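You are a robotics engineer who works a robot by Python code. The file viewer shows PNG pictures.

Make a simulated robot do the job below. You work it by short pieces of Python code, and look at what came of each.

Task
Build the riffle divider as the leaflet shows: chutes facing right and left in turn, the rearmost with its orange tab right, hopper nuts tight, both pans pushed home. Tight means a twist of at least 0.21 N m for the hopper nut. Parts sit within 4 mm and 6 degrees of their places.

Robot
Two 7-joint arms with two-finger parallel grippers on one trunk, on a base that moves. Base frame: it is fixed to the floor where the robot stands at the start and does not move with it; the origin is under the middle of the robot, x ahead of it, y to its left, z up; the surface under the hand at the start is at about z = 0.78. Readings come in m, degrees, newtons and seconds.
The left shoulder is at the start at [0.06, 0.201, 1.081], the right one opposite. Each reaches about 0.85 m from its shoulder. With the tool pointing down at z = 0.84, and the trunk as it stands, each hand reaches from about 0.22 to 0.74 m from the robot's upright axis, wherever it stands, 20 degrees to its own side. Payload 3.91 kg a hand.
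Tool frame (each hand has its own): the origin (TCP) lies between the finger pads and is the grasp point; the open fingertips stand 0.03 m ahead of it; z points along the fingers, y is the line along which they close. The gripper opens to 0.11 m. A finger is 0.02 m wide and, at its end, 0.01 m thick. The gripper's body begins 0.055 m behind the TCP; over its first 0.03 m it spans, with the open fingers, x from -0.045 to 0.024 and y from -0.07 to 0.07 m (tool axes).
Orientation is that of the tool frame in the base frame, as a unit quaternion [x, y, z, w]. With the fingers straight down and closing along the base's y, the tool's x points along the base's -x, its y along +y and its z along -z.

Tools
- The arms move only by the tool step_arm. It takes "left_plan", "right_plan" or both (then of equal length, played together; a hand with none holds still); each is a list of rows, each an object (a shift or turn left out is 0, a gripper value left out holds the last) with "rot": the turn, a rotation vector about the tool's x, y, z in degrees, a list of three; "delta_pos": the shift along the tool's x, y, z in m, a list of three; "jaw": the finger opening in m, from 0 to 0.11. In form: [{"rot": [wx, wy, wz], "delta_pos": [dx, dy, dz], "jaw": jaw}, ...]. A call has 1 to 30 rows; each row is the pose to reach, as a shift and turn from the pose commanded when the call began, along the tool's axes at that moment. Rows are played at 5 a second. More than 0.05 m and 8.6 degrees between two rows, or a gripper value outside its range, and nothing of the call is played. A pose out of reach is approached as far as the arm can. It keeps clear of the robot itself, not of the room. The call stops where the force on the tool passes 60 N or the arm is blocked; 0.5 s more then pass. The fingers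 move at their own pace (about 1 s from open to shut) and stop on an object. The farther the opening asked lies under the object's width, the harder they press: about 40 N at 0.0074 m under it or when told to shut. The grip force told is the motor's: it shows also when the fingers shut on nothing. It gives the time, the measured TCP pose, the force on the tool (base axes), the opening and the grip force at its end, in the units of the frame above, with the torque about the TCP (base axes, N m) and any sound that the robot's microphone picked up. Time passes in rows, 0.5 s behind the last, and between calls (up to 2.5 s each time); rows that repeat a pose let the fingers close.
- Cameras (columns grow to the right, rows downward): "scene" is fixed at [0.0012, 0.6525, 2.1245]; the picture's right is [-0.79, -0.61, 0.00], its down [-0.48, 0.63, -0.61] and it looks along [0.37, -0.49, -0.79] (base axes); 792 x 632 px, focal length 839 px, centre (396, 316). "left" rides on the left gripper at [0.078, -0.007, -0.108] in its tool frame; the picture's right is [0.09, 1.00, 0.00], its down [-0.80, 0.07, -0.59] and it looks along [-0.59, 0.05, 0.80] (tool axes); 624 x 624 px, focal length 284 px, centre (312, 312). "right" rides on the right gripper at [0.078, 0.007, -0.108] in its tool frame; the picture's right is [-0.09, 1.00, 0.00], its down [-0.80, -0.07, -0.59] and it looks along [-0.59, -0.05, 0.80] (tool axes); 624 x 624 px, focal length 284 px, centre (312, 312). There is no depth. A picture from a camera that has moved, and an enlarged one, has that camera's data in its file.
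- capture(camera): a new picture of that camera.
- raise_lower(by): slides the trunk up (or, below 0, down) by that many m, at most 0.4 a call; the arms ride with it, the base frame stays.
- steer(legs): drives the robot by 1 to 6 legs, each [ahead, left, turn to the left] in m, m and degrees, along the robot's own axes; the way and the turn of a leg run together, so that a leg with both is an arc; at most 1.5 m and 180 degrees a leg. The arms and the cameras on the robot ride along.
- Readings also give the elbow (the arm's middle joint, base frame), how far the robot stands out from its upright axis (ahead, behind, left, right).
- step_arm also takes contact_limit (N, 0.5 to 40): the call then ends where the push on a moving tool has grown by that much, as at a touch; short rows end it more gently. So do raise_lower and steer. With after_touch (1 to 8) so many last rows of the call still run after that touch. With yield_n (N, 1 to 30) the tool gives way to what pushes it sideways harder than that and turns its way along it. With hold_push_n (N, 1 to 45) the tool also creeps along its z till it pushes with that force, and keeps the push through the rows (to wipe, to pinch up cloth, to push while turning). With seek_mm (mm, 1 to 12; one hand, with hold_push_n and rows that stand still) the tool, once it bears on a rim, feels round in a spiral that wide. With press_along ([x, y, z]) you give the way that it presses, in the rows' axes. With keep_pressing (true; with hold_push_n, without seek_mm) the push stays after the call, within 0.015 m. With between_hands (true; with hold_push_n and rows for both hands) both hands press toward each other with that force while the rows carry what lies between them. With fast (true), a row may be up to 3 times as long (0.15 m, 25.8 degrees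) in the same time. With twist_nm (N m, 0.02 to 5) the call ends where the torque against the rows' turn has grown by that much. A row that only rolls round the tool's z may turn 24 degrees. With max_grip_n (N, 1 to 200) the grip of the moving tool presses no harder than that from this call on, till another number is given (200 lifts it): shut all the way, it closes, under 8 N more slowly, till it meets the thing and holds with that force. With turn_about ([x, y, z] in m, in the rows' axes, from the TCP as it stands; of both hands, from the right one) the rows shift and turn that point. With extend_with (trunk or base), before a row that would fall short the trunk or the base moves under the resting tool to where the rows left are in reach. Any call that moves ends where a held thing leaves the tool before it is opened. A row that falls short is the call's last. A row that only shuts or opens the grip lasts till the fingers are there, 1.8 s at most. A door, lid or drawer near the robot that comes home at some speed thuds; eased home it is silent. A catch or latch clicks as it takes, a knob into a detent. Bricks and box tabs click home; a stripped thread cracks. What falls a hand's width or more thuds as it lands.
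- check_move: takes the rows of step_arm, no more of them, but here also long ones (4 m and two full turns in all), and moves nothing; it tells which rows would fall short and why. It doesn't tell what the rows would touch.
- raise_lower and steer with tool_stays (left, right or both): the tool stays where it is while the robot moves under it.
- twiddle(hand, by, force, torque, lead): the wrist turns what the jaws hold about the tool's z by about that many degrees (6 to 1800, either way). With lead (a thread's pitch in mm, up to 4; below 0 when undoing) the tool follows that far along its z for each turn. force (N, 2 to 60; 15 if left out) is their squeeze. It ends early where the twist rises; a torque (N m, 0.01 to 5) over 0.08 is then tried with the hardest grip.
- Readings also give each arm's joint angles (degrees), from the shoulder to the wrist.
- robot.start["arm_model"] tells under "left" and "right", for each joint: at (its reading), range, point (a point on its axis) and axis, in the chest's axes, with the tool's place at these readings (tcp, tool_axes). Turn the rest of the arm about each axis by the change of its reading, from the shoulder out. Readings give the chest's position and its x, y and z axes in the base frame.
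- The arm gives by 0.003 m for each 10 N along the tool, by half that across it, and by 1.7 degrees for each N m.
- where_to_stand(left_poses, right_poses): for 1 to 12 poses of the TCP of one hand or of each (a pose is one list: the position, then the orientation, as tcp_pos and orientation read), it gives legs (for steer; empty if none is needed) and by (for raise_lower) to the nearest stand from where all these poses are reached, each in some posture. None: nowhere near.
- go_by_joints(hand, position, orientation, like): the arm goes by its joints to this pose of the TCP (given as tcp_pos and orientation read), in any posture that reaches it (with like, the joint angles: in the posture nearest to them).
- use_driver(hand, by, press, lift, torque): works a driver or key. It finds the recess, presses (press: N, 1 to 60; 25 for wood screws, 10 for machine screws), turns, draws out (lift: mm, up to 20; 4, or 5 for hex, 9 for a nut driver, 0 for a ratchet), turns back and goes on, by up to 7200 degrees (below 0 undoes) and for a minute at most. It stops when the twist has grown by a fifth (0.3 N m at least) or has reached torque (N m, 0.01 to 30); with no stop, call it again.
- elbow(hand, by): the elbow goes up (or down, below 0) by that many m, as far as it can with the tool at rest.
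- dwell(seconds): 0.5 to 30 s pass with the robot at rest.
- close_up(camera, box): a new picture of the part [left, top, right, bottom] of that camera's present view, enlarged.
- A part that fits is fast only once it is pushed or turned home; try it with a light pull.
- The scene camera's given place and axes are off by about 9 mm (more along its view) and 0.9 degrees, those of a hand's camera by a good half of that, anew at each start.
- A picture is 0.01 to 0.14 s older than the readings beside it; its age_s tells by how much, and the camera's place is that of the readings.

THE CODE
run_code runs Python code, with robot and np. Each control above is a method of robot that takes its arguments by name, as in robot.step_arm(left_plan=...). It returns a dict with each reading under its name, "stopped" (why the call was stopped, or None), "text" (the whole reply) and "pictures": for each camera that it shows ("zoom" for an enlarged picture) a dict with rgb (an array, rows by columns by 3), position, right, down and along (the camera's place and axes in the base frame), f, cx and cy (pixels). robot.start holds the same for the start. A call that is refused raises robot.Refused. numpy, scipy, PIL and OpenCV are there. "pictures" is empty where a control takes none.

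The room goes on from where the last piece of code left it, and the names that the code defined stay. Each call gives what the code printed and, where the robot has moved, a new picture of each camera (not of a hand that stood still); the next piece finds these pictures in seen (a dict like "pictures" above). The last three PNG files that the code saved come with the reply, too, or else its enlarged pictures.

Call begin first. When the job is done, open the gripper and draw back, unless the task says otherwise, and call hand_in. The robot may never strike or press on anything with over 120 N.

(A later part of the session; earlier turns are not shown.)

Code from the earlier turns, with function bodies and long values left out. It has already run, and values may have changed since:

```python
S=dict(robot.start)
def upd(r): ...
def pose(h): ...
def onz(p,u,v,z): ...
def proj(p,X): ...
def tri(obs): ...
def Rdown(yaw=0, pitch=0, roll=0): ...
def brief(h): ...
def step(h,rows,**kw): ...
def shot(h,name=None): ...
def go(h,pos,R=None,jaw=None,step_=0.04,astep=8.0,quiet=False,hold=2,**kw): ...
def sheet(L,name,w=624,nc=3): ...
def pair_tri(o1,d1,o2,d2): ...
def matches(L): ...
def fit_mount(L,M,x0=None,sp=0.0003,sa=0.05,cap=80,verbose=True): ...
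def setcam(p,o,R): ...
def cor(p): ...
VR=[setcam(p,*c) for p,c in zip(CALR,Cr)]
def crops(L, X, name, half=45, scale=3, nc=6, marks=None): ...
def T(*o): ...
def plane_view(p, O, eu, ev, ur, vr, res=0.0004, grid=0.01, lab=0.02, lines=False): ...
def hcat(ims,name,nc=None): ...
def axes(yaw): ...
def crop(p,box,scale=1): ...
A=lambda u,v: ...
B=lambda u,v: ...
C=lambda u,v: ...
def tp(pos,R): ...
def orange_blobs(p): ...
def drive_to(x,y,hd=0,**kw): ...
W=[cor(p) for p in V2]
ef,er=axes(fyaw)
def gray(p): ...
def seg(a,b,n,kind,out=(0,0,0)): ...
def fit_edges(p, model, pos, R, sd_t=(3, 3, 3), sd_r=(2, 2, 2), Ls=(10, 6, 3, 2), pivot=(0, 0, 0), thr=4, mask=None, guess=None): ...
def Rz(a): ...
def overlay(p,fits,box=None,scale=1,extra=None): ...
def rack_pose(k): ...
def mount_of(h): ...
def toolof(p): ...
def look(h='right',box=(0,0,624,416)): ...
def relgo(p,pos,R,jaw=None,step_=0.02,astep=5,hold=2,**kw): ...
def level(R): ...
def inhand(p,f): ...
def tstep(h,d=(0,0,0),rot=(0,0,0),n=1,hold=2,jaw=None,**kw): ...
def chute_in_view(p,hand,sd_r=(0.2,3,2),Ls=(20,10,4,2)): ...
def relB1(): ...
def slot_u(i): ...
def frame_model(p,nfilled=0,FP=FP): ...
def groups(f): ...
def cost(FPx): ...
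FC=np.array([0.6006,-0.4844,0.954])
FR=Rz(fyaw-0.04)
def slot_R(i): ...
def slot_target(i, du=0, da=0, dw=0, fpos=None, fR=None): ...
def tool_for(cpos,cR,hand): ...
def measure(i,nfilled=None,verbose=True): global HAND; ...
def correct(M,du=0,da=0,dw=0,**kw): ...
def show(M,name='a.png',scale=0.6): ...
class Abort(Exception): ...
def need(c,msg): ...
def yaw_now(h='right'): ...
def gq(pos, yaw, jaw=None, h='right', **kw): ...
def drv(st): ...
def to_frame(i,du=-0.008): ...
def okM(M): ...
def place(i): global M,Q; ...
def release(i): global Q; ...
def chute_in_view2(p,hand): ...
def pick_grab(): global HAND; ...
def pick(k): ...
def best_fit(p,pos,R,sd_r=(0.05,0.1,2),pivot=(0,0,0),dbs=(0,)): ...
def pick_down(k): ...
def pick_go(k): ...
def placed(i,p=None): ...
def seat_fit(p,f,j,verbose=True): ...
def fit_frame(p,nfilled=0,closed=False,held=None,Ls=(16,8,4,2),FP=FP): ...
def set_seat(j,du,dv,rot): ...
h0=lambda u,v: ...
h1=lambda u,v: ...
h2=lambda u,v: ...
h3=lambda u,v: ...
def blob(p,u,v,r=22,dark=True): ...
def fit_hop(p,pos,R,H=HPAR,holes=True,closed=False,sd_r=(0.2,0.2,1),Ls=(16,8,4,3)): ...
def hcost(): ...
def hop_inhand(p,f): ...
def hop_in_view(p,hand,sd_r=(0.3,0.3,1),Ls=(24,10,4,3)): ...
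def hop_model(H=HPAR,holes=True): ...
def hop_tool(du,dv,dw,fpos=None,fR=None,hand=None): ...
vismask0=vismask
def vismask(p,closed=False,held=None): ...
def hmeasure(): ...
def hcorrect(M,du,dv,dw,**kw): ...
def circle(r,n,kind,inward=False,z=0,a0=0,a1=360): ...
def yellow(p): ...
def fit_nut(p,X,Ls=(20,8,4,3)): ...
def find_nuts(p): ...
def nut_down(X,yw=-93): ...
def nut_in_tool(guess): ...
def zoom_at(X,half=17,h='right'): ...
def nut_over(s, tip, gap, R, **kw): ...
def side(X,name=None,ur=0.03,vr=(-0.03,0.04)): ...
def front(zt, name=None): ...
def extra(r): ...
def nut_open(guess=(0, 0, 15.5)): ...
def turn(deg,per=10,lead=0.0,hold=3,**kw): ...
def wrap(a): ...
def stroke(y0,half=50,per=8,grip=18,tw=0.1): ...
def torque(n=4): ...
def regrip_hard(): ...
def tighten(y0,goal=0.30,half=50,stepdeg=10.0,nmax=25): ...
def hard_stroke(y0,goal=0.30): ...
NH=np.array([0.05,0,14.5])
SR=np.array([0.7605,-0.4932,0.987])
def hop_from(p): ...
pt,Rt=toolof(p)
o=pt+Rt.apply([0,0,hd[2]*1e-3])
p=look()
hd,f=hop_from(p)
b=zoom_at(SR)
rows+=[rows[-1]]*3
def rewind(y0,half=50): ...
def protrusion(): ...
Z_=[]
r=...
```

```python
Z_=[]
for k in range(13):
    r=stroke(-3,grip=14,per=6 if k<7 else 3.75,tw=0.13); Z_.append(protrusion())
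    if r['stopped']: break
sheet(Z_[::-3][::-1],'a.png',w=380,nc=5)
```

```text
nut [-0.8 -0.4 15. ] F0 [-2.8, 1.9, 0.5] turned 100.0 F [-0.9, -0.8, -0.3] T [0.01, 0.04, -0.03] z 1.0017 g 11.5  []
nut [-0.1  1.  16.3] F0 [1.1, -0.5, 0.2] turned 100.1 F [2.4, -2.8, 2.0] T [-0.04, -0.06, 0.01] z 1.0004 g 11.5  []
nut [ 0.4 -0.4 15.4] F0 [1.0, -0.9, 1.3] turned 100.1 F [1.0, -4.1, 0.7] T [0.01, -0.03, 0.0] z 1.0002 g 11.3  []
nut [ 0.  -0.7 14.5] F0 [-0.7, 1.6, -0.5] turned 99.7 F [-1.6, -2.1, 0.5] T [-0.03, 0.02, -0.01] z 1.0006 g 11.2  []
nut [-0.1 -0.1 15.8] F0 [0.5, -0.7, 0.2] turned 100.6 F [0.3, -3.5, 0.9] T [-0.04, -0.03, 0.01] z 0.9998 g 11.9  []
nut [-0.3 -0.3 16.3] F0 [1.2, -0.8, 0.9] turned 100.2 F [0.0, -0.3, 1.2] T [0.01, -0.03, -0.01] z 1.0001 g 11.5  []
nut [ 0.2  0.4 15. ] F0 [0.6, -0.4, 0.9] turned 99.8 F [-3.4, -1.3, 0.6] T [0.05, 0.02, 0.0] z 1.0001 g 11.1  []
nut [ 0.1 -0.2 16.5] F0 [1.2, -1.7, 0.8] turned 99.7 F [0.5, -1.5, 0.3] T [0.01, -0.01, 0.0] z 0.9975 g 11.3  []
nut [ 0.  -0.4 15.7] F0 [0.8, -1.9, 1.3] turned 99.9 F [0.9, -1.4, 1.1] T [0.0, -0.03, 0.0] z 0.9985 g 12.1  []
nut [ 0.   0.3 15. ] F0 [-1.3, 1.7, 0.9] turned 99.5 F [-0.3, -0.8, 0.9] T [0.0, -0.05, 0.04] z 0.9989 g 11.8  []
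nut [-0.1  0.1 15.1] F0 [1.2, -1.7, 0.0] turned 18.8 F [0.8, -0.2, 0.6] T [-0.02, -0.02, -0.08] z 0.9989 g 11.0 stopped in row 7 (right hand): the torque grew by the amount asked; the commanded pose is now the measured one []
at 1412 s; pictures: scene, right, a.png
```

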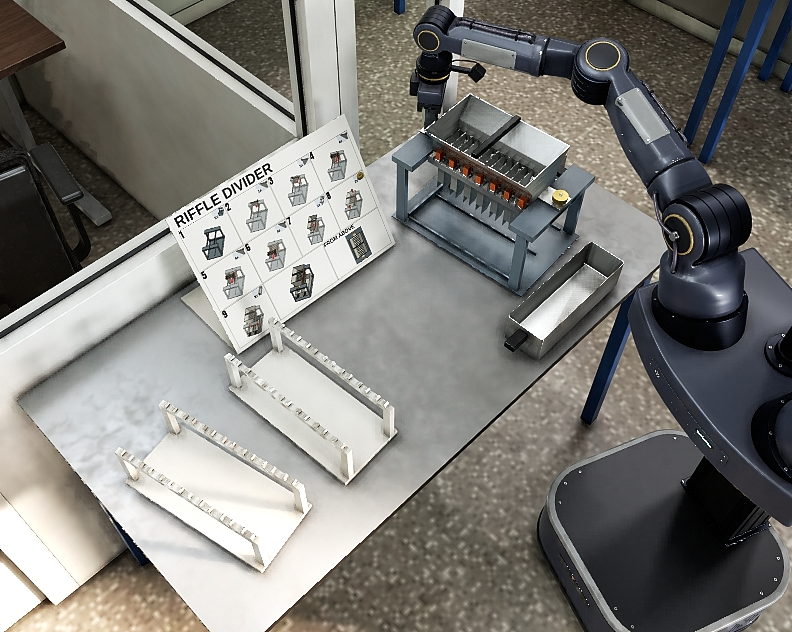

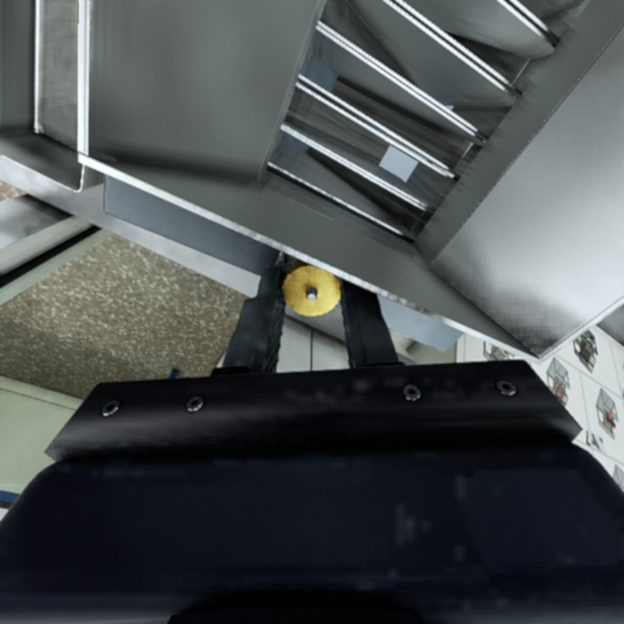

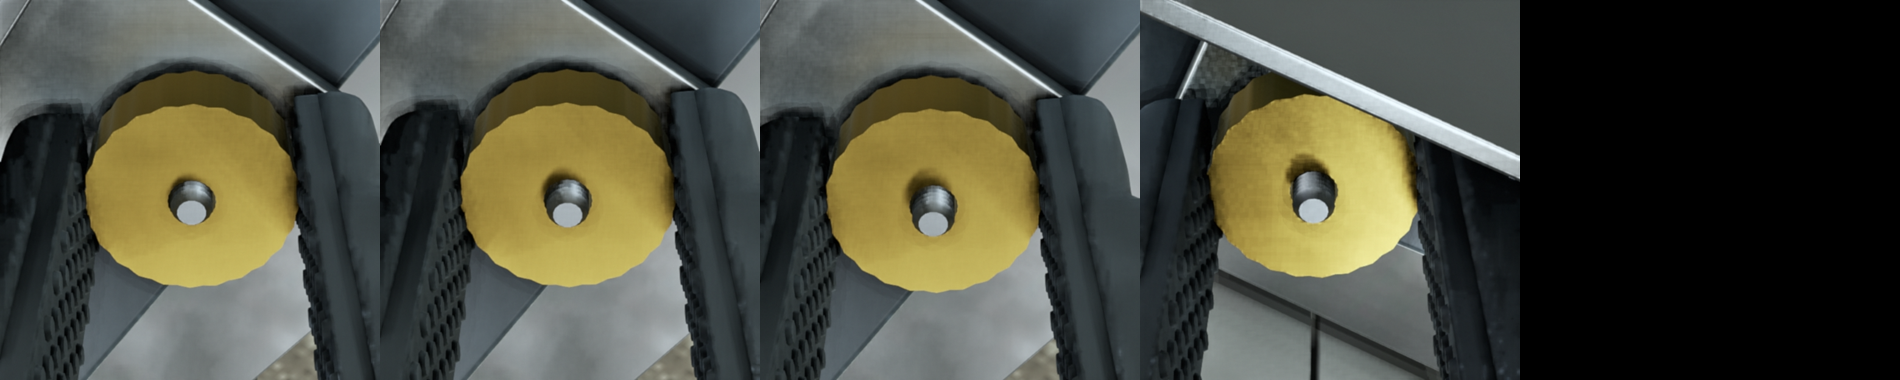

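```python
total=0
for k in range(4):
    rewind(-3); tstep('right',(0,0,-0.001)); tstep('right',jaw=0.0,hold=7,max_grip_n=200)
    done=False
    for j in range(4):
        a0=yaw_now(); r=turn(25,per=1.0,hold=1,twist_nm=0.48 if j==0 else 0.40); total+=wrap(a0-yaw_now()); t1=S['right_torque'][2]
        T_,F_=torque(2); print(round(total,1),t1,np.round(T_,2),np.round(F_,1),[x for x in extra(r) if 'joints allow' not in x])
        if r['stopped']: done=True; break
    if done: break
sheet([protrusion()],'a.png',w=380,nc=1)
```

```text
24.4 0.18 [-0.01 -0.03  0.09] [ 0.9 -0.9  0.9] []
49.1 0.29 [ 0.01 -0.02  0.15] [ 1.2 -1.3  0.9] []
73.9 0.34 [ 0.   -0.02  0.14] [ 0.4 -1.3 -0.3] []
98.3 0.27 [ 0.03 -0.02  0.14] [1.4 2.2 0. ] []
123.0 0.23 [-0.06 -0.04  0.12] [0.5 0.2 0.7] []
135.3 -0.04 [ 0.   -0.   -0.04] [ 0.7 -1.   1. ] ['stopped in row 14 (right hand): the torque grew by the amount asked; the commanded pose is now the measured one']
at 1471 s; pictures: scene, right, a.png
```

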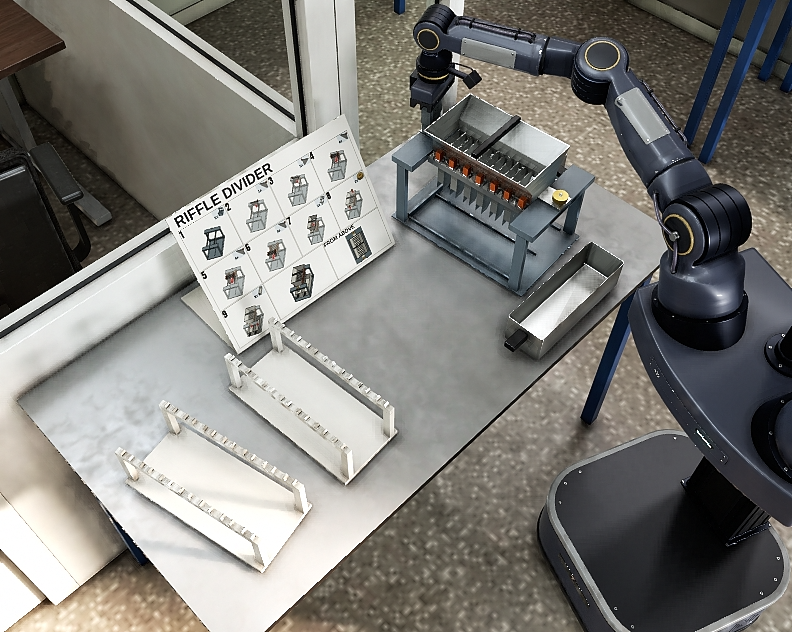

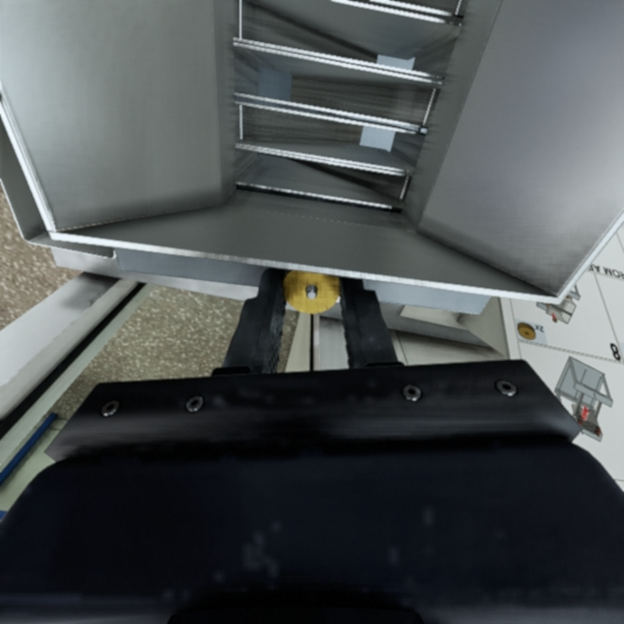

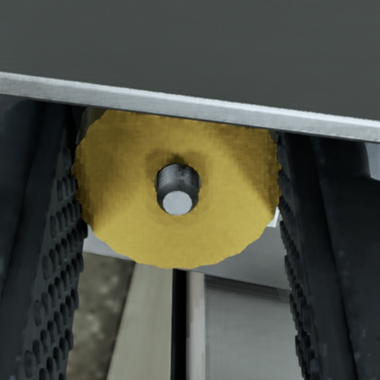

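```python
T_,F_=torque(2); print(np.round(T_,2))
for k in range(2):
    a0=yaw_now(); r=turn(6,per=0.3,hold=2,twist_nm=0.33); print('turned',round(wrap(a0-yaw_now()),2),[x for x in extra(r) if 'joints allow' not in x])
a0=yaw_now()
r=upd(robot.twiddle(hand='right',by=30,force=30,torque=0.3,lead=1.0)); print(extra(r),round(wrap(a0-yaw_now()),1)); brief('right')
r=tstep('right',(0,0,-0.075),n=6,contact_limit=5); need(not r['stopped'],'touch')
gq([0.755,-0.493,1.10],-3,jaw=0.06); p=look(); sheet([p],'a.png',w=1000,nc=1)
```

```text
[ 0.09 -0.04 -0.06]
turned 0.58 ['stopped in row 5 (right hand): the torque grew by the amount asked; the commanded pose is now the measured one']
turned 0.34 ['stopped in row 5 (right hand): the torque grew by the amount asked; the commanded pose is now the measured one']
['fingers rolled: 0.0', 'strokes: 2', 'stopped: the twist at the wrist rose to the torque asked for'] 1.5
right p [ 0.7596 -0.491   1.0009] F [0.6, -0.1, 0.1] T [0.01, -0.02, 0.04] w 0.0446 g 0.0 stop the twist at the wrist rose to the torque asked for
at 1490 s; pictures: scene, right, a.png
```

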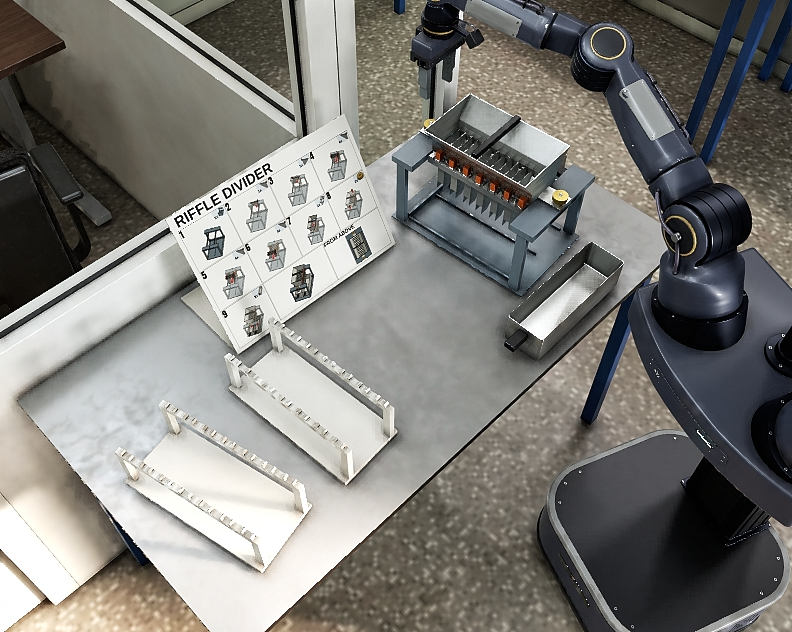

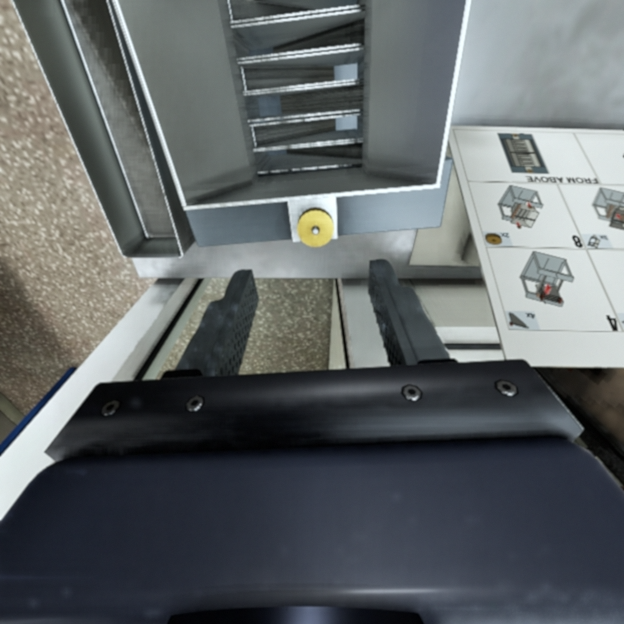

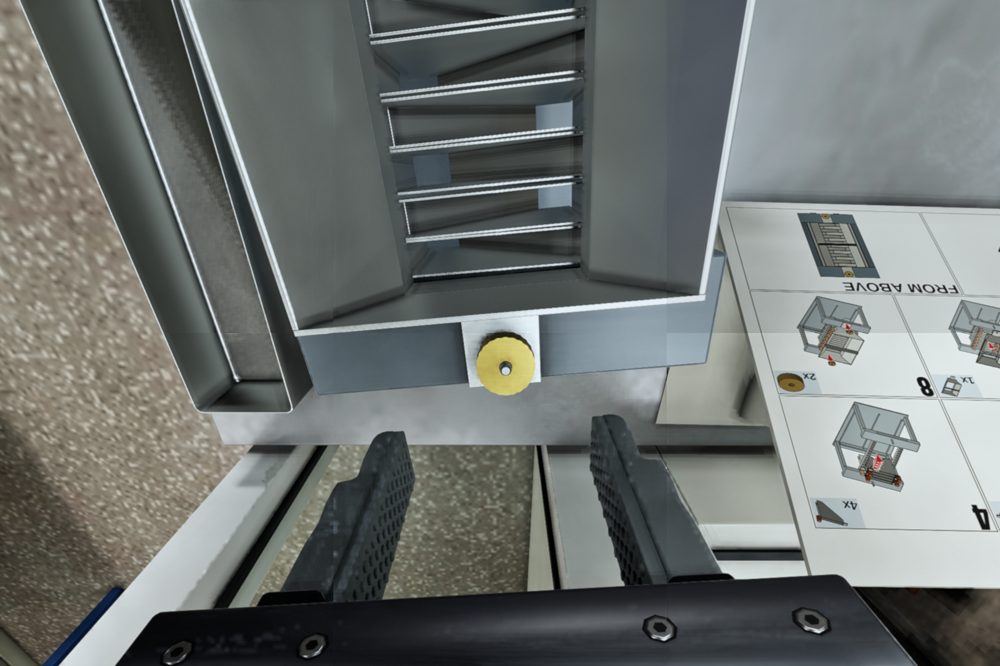

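```python
gq([0.66,-0.56,1.13],-3,jaw=0.11)
PV=[]
gq([0.60,-0.665,1.10],-8); PV.append(look())
gq([0.64,-0.72,1.10],-98); PV.append(look())
gq([0.50,-0.55,1.14],-30); gq([0.44,-0.38,1.14],-3)
r=drive_to(-0.10,-0.36,60); need(not r['stopped'],'bump')
r=drive_to(-0.10,-0.36,0); need(not r['stopped'],'bump')
drv((-0.25,-0.28,0)); print(S['right_tcp_pos'],yaw_now())
gq([0.22,-0.55,1.13],-30)
gq([0.33,-0.41,1.06],-8); PV.append(look())
gq([0.30,-0.45,1.06],-98); PV.append(look())
sheet(PV,'a.png',w=936,nc=2)
```

```text
base [-0.1002, -0.3605, 60.5] stop None t 1502.3
base [-0.1023, -0.3572, 0.4] stop None t 1505.2
base [-0.2437, -0.2788, 0.3] stop None t 1507.0
[-0.0096, -0.7053, 1.1411] -63.75563295950479
at 1515 s; pictures: scene, right, left, a.png
```

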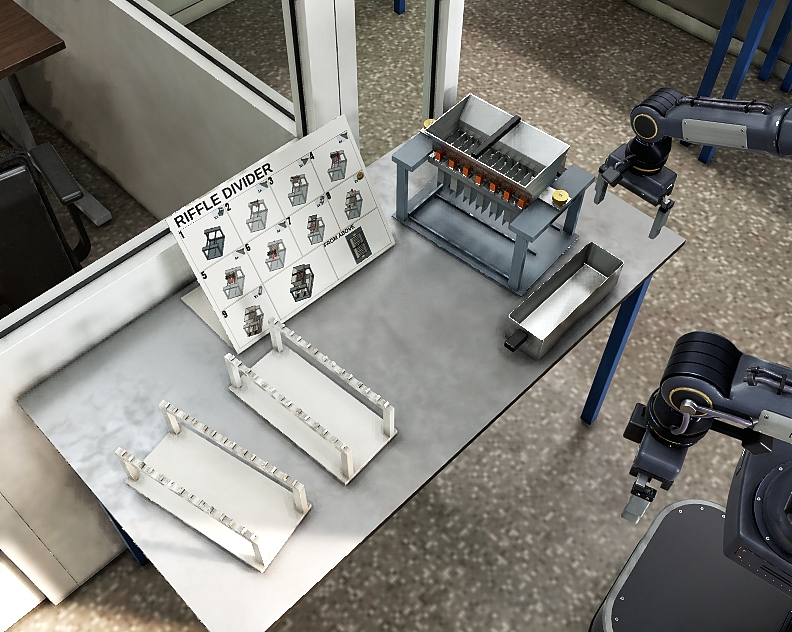

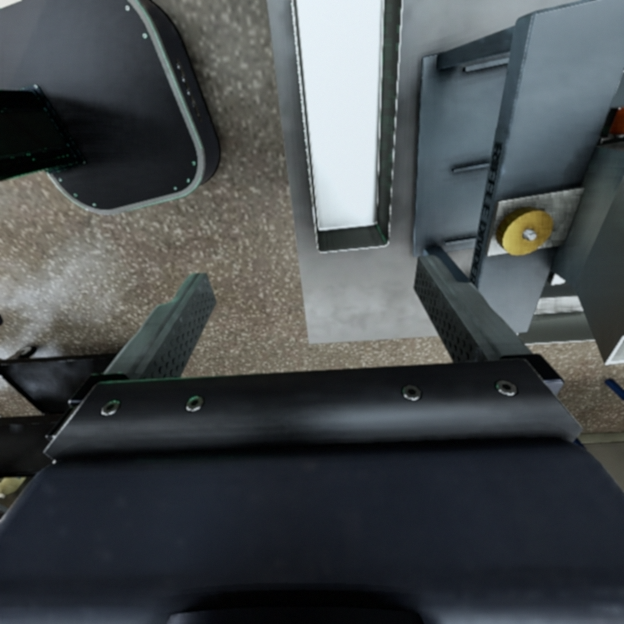

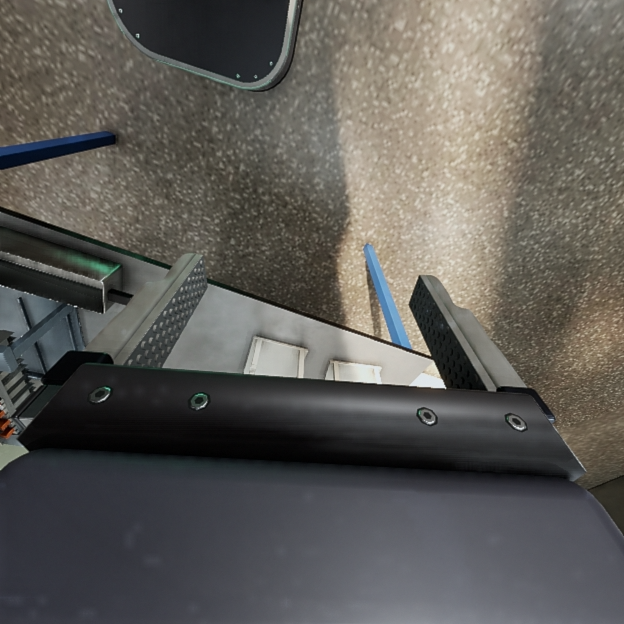

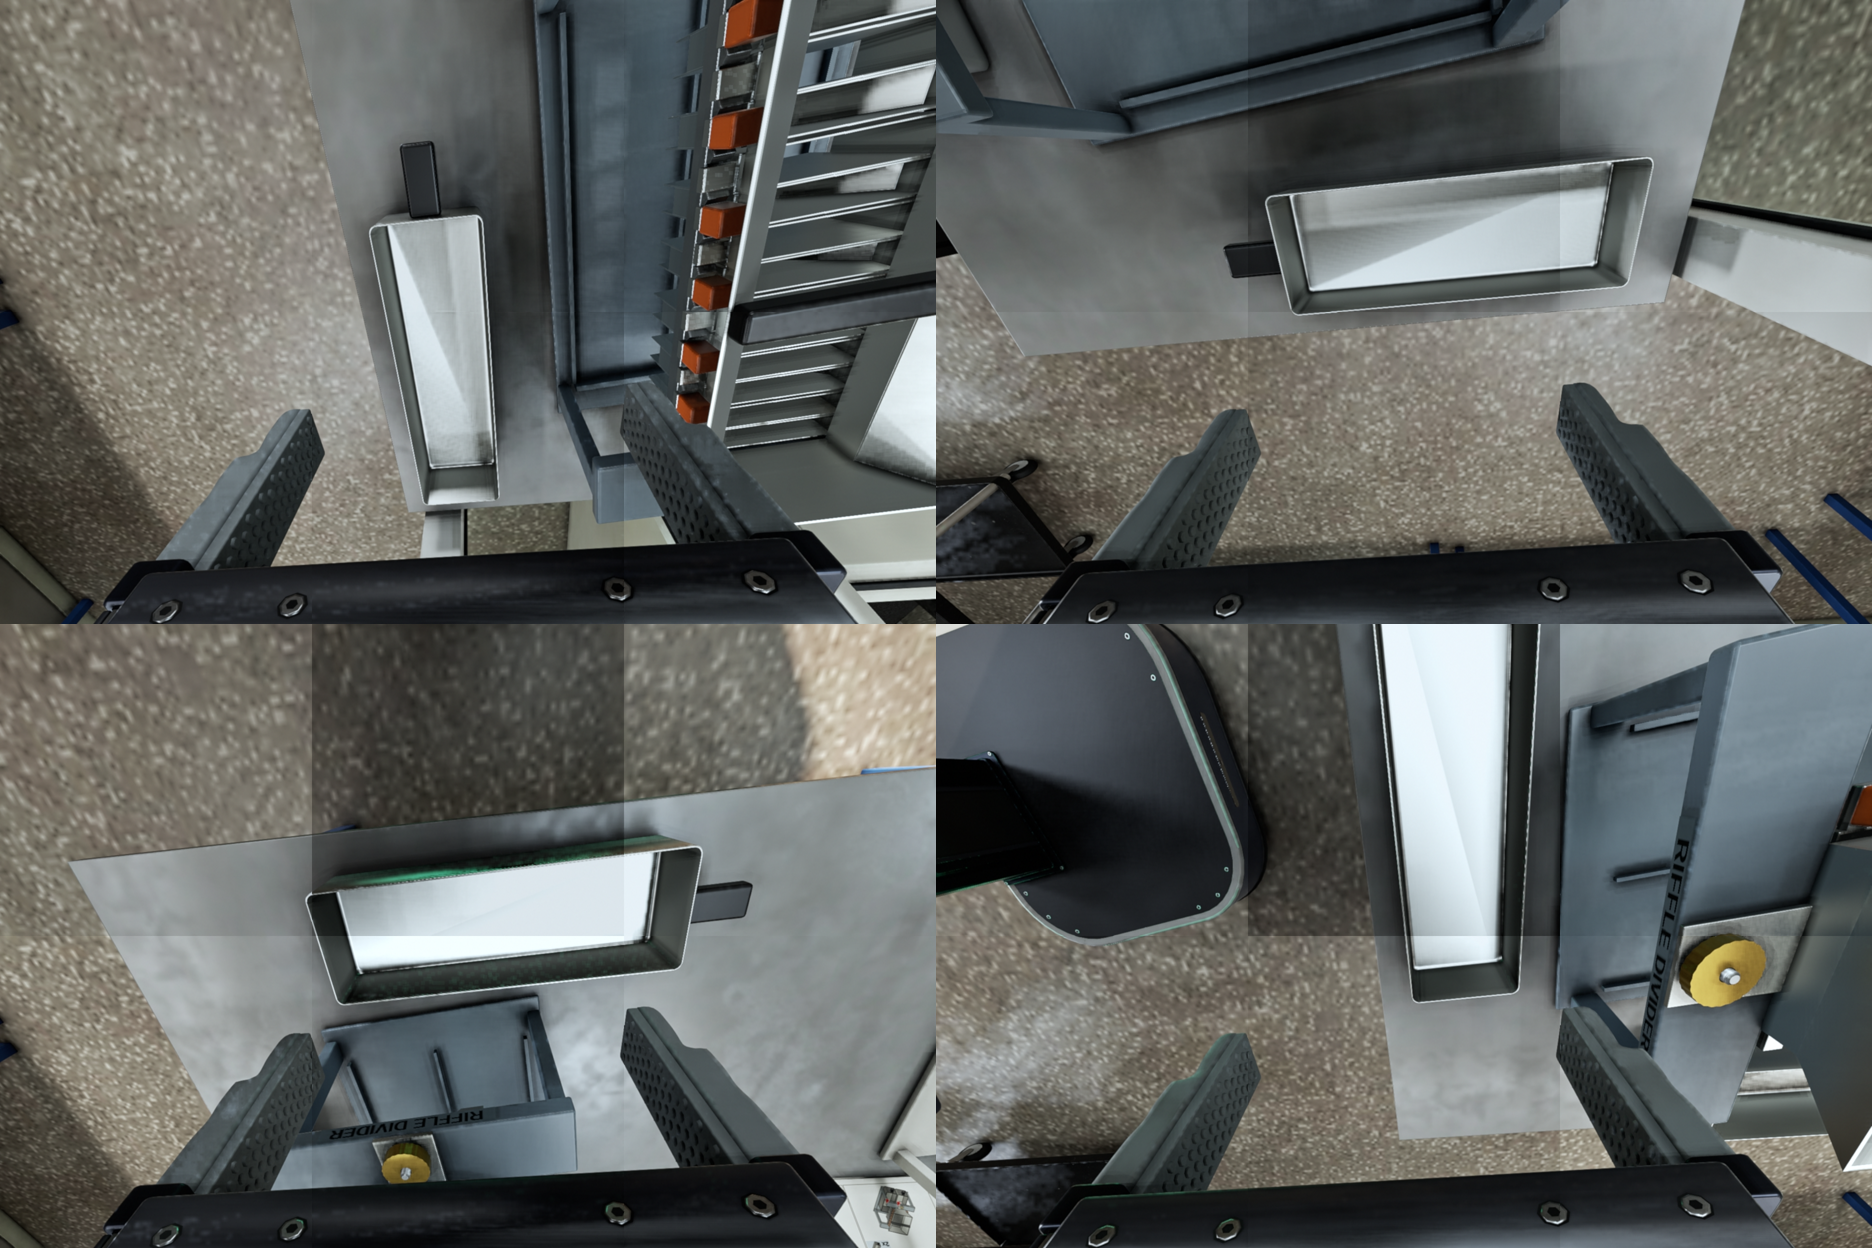

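```python
q0=lambda u,v:(PV[0],2*u,2*v); q1=lambda u,v:(PV[1],2*(u-936),2*v); q2=lambda u,v:(PV[2],2*u,2*(v-624)); q3=lambda u,v:(PV[3],2*(u-936),2*(v-624))
P2=dict(FR=tri([q0(369,227),q1(1293,316)]),FL=tri([q0(481,215),q1(1265,197)]),RR=tri([q0(424,504),q1(1630,284)]),RL=tri([q0(499,500),q1(1654,156)]))
for k,v in P2.items(): print('pan2',k,v)
P1=dict(a=tri([q2(305,895),q3(1412,1003)]),b=tri([q2(340,1005),q3(1519,993)]))
for k,v in P1.items(): print('pan1',k,v)
print('plate corner',tri([q2(537,995),q3(1569,711)]),tri([q2(325,1028),q3(1557,1007)]))
print('mid rib front top',tri([q2(435,1051),q3(1616,879)]))
zb=0.788
ims=[plane_view(p,np.r_[FC[:2],zb],ef,-er,(-0.20,0.20),(-0.125,0.125),res=0.00044,grid=0.005,lab=0.02) for p in (W[0],W[4],VR[4],PV[3])]
hcat(ims,'a.png',nc=2)
```

```text
pan2 FR (array([ 0.5462, -0.7276,  0.8534]), [0.0006, 0.0006])
pan2 FL (array([ 0.5574, -0.6465,  0.8523]), [0.0014, 0.0014])
pan2 RR (array([ 0.8171, -0.7672,  0.8429]), [0.0016, 0.0016])
pan2 RL (array([ 0.8207, -0.683 ,  0.8547]), [0.0018, 0.0018])
pan1 a (array([ 0.292 , -0.5191,  0.8503]), [0.0007, 0.0007])
pan1 b (array([ 0.3761, -0.5307,  0.8463]), [0.0003, 0.0003])
plate corner (array([ 0.4341, -0.3671,  0.7806]), [0.0013, 0.0013]) (array([ 0.4264, -0.5915,  0.7673]), [0.001, 0.001])
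mid rib front top (array([ 0.4731, -0.4816,  0.778 ]), [0.001, 0.001])
at 1515 s; pictures: a.png
```

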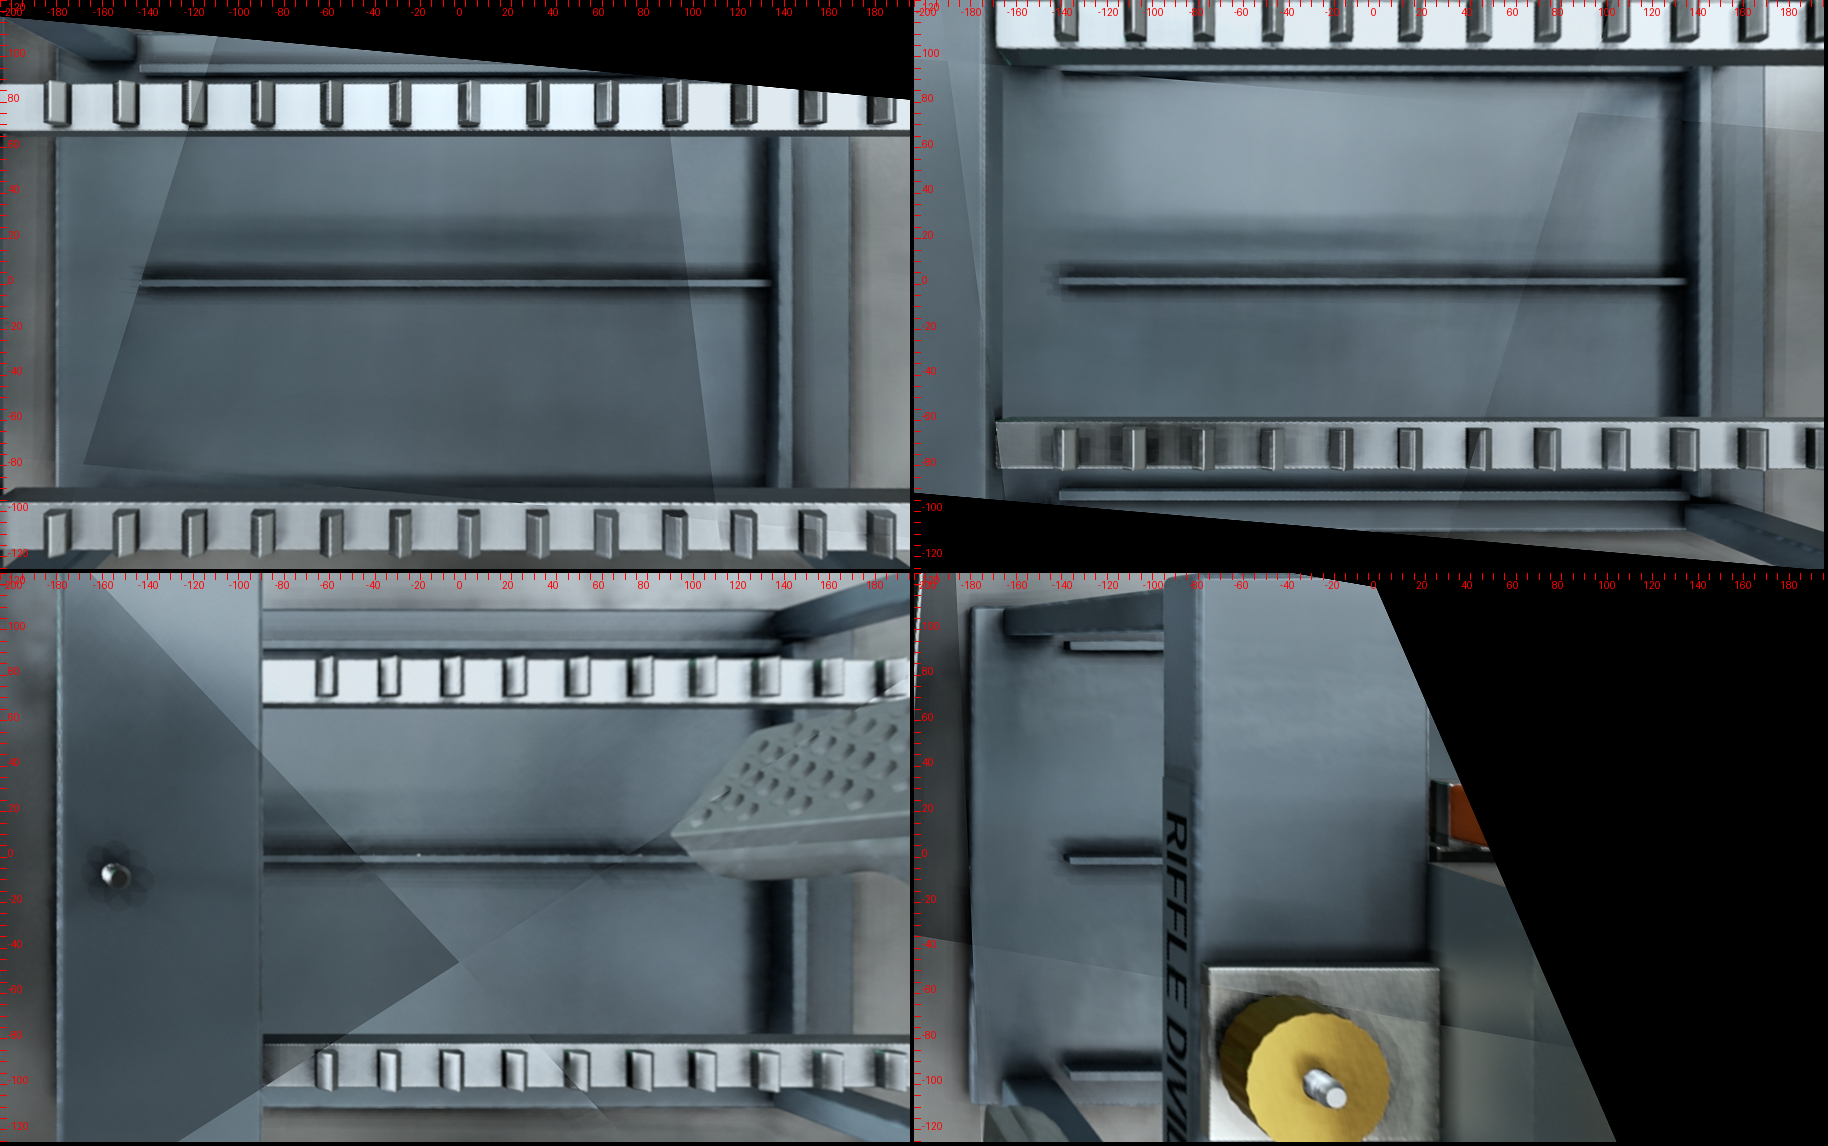

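```python
import inspect
print(brief('right')); print(brief('left'))
p=robot.capture(camera='scene')
from PIL import Image
Image.fromarray(p['pictures']['scene']['rgb']).save('sc.png')
print(p['text'][:1500])
```

```text
right p [ 0.3005 -0.4512  1.0571] F [-0.3, -0.2, 0.8] T [0.02, 0.0, -0.02] w 0.1103 g 0.1 stop None
None
left p [0.0305 0.0761 1.2005] F [-0.3, -0.5, 0.9] T [-0.02, 0.01, -0.02] w 0.1102 g 0.1 stop None
None
taken
at 1515 s; pictures: sc.png
```

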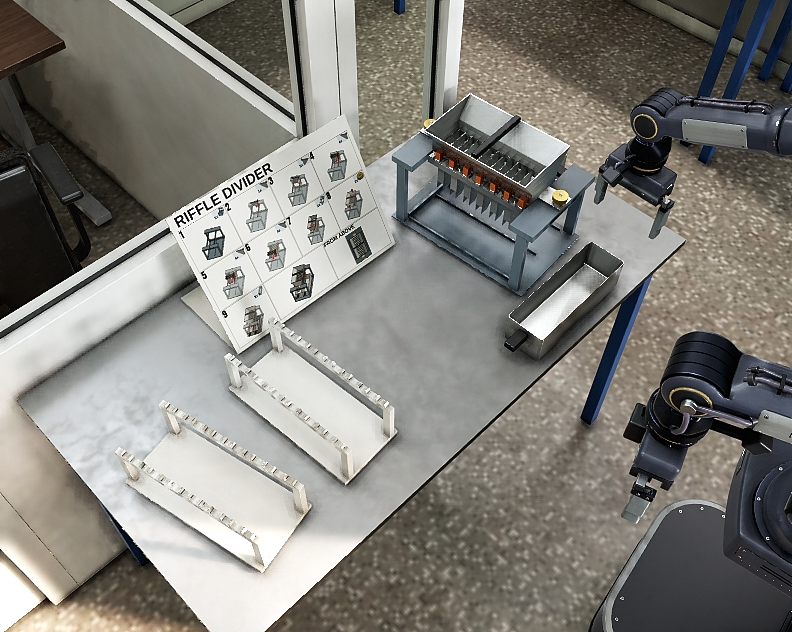

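```python
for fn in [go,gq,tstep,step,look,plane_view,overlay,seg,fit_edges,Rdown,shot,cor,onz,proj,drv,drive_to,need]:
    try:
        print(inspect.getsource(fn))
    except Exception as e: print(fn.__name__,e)
p=look('right',(0,0,624,624)) if False else None
q=shot('right','r.png')
print(type(q), q.keys())
```

```text
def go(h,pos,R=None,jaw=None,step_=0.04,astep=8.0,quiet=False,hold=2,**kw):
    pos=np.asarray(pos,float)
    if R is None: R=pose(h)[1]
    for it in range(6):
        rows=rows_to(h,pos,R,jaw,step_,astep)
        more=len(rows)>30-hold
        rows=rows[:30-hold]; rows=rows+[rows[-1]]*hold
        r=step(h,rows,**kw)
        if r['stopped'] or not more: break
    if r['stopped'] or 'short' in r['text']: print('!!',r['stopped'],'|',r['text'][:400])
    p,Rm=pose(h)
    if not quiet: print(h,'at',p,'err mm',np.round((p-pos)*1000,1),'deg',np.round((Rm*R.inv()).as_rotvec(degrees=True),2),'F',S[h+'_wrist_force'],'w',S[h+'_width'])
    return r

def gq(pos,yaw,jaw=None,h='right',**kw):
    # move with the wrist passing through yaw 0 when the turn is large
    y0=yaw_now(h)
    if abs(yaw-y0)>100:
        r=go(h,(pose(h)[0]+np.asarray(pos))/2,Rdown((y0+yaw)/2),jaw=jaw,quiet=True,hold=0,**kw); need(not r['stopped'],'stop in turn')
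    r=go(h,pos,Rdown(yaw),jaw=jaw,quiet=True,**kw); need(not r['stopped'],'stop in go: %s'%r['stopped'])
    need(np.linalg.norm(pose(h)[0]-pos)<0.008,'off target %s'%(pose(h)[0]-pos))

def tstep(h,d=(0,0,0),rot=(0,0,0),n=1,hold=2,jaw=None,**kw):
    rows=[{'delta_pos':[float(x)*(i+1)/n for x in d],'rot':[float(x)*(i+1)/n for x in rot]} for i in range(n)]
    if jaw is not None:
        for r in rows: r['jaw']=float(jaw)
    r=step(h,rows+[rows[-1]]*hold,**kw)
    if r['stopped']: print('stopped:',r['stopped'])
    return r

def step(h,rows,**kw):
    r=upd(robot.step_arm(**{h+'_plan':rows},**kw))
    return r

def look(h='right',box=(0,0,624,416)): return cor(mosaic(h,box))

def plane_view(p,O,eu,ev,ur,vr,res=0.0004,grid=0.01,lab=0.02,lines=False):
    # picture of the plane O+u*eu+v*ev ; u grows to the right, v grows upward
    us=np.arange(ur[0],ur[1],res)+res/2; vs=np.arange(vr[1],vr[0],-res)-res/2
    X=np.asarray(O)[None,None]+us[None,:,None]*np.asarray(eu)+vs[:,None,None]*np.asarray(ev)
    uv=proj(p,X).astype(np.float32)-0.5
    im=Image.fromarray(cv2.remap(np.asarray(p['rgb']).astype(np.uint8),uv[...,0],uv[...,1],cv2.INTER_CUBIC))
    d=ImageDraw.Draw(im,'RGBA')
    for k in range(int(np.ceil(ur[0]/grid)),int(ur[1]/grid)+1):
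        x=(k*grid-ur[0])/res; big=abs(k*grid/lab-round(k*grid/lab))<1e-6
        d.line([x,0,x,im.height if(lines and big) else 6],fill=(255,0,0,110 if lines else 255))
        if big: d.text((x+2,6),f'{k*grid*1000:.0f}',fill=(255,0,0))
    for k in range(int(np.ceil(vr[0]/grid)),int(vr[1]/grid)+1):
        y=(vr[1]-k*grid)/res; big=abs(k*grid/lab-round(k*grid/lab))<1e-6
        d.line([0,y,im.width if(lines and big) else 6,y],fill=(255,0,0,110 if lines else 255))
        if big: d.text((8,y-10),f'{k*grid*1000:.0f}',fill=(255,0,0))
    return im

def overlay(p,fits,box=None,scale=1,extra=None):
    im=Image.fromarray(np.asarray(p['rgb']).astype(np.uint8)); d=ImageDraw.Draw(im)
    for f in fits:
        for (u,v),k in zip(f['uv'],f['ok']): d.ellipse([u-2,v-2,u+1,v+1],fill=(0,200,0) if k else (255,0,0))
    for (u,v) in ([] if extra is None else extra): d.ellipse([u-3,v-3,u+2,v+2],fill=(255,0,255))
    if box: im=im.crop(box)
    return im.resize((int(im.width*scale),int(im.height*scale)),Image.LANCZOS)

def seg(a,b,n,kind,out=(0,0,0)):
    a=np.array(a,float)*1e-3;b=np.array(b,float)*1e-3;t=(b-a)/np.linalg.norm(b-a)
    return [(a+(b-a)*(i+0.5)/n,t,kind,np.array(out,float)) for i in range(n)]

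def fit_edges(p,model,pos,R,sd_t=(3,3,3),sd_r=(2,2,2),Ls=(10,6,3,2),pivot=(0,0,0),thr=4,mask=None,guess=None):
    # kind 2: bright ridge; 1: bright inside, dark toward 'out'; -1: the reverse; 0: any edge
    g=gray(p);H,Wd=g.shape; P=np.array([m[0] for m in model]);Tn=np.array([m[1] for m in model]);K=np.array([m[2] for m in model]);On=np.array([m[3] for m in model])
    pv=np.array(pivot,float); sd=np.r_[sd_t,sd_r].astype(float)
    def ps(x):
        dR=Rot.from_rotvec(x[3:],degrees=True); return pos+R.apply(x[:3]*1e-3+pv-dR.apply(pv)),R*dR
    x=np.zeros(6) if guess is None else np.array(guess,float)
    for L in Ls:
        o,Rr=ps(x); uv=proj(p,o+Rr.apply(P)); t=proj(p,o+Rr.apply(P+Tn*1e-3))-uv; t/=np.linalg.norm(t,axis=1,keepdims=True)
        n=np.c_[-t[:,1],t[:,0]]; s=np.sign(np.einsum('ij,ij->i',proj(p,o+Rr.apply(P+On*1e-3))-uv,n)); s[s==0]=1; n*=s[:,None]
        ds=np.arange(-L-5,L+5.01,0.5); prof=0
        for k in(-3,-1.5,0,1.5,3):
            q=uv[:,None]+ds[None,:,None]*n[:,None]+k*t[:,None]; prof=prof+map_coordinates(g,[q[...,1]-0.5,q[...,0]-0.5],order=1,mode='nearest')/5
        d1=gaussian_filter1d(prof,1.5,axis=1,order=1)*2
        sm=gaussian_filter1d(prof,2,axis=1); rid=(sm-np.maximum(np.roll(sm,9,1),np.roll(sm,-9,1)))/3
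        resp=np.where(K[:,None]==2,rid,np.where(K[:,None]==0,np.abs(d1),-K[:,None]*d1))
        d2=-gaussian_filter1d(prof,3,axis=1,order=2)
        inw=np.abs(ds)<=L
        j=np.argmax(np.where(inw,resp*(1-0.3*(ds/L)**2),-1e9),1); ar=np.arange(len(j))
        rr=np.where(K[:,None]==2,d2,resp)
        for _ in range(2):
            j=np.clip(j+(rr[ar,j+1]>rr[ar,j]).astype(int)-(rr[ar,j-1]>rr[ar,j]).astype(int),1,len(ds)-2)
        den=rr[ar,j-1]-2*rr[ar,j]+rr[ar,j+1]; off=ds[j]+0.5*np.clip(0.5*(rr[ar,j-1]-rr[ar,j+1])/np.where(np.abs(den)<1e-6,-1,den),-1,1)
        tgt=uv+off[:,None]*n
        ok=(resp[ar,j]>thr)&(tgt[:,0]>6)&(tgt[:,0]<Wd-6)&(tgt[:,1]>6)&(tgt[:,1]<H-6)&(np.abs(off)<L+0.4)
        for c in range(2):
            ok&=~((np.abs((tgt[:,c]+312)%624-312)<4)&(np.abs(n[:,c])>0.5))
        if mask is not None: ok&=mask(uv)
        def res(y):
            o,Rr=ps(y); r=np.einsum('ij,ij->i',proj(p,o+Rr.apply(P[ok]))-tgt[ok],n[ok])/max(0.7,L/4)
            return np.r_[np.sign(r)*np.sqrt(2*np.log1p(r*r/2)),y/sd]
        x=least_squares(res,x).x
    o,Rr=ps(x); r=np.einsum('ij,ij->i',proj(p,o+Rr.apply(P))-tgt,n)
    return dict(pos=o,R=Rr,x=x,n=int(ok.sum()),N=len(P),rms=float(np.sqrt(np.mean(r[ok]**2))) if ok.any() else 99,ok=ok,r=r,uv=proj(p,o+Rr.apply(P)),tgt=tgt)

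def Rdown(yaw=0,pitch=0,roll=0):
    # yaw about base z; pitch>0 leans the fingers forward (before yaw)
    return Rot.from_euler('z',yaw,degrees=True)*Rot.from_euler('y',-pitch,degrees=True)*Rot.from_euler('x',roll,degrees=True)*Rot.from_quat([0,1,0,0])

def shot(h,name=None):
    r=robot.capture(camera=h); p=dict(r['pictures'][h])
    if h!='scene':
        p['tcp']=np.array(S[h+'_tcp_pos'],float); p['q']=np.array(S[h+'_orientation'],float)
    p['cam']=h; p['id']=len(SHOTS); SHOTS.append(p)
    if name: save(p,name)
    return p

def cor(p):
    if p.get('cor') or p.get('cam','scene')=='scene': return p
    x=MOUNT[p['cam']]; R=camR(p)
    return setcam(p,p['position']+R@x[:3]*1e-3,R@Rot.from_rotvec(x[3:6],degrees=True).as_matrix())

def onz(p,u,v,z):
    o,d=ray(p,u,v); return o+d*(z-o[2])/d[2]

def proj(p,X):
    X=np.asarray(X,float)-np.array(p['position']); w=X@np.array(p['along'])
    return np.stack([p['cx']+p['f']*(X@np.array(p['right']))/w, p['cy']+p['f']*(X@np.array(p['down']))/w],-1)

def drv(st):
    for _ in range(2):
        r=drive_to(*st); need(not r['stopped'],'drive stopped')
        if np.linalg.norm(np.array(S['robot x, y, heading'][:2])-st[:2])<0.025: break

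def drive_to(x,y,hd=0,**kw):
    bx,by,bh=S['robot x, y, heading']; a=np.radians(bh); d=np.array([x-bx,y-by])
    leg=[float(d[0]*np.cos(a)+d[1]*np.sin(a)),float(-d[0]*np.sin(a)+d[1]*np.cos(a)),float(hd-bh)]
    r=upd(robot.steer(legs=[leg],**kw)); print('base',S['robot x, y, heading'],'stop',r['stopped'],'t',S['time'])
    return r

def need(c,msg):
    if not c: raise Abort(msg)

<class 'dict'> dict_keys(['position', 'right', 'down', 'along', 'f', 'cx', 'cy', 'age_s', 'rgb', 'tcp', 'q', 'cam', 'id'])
at 1515 s; pictures: r.png
```

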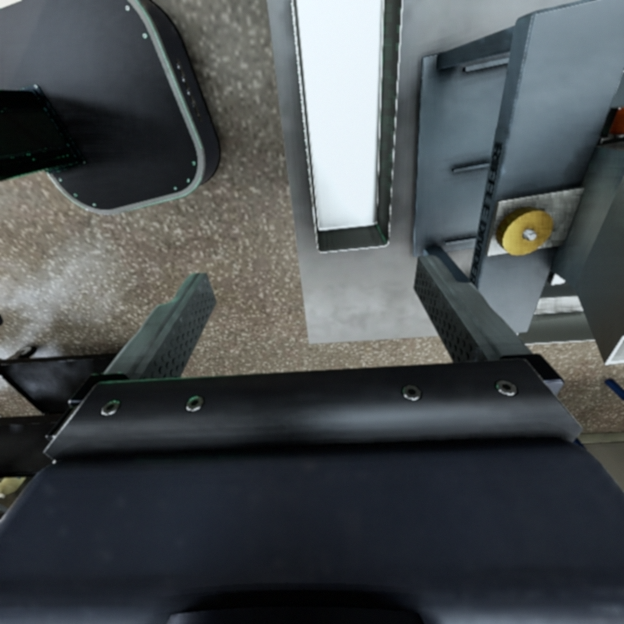

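```python
gq(np.array([0.345,-0.325,1.02]),-98)
A1=look()
gq(np.array([0.29,-0.30,1.00]),-70)
A2=look()
Image.fromarray(np.asarray(A1['rgb']).astype(np.uint8)).resize((1248,832),Image.LANCZOS).save('a1.png')
Image.fromarray(np.asarray(A2['rgb']).astype(np.uint8)).resize((1248,832),Image.LANCZOS).save('a2.png')
brief('right')
```

```text
right p [ 0.2899 -0.3006  1.001 ] F [0.6, 0.0, 0.7] T [0.0, -0.03, 0.02] w 0.1103 g 0.1 stop None
at 1518 s; pictures: scene, right, a1.png, a2.png
```

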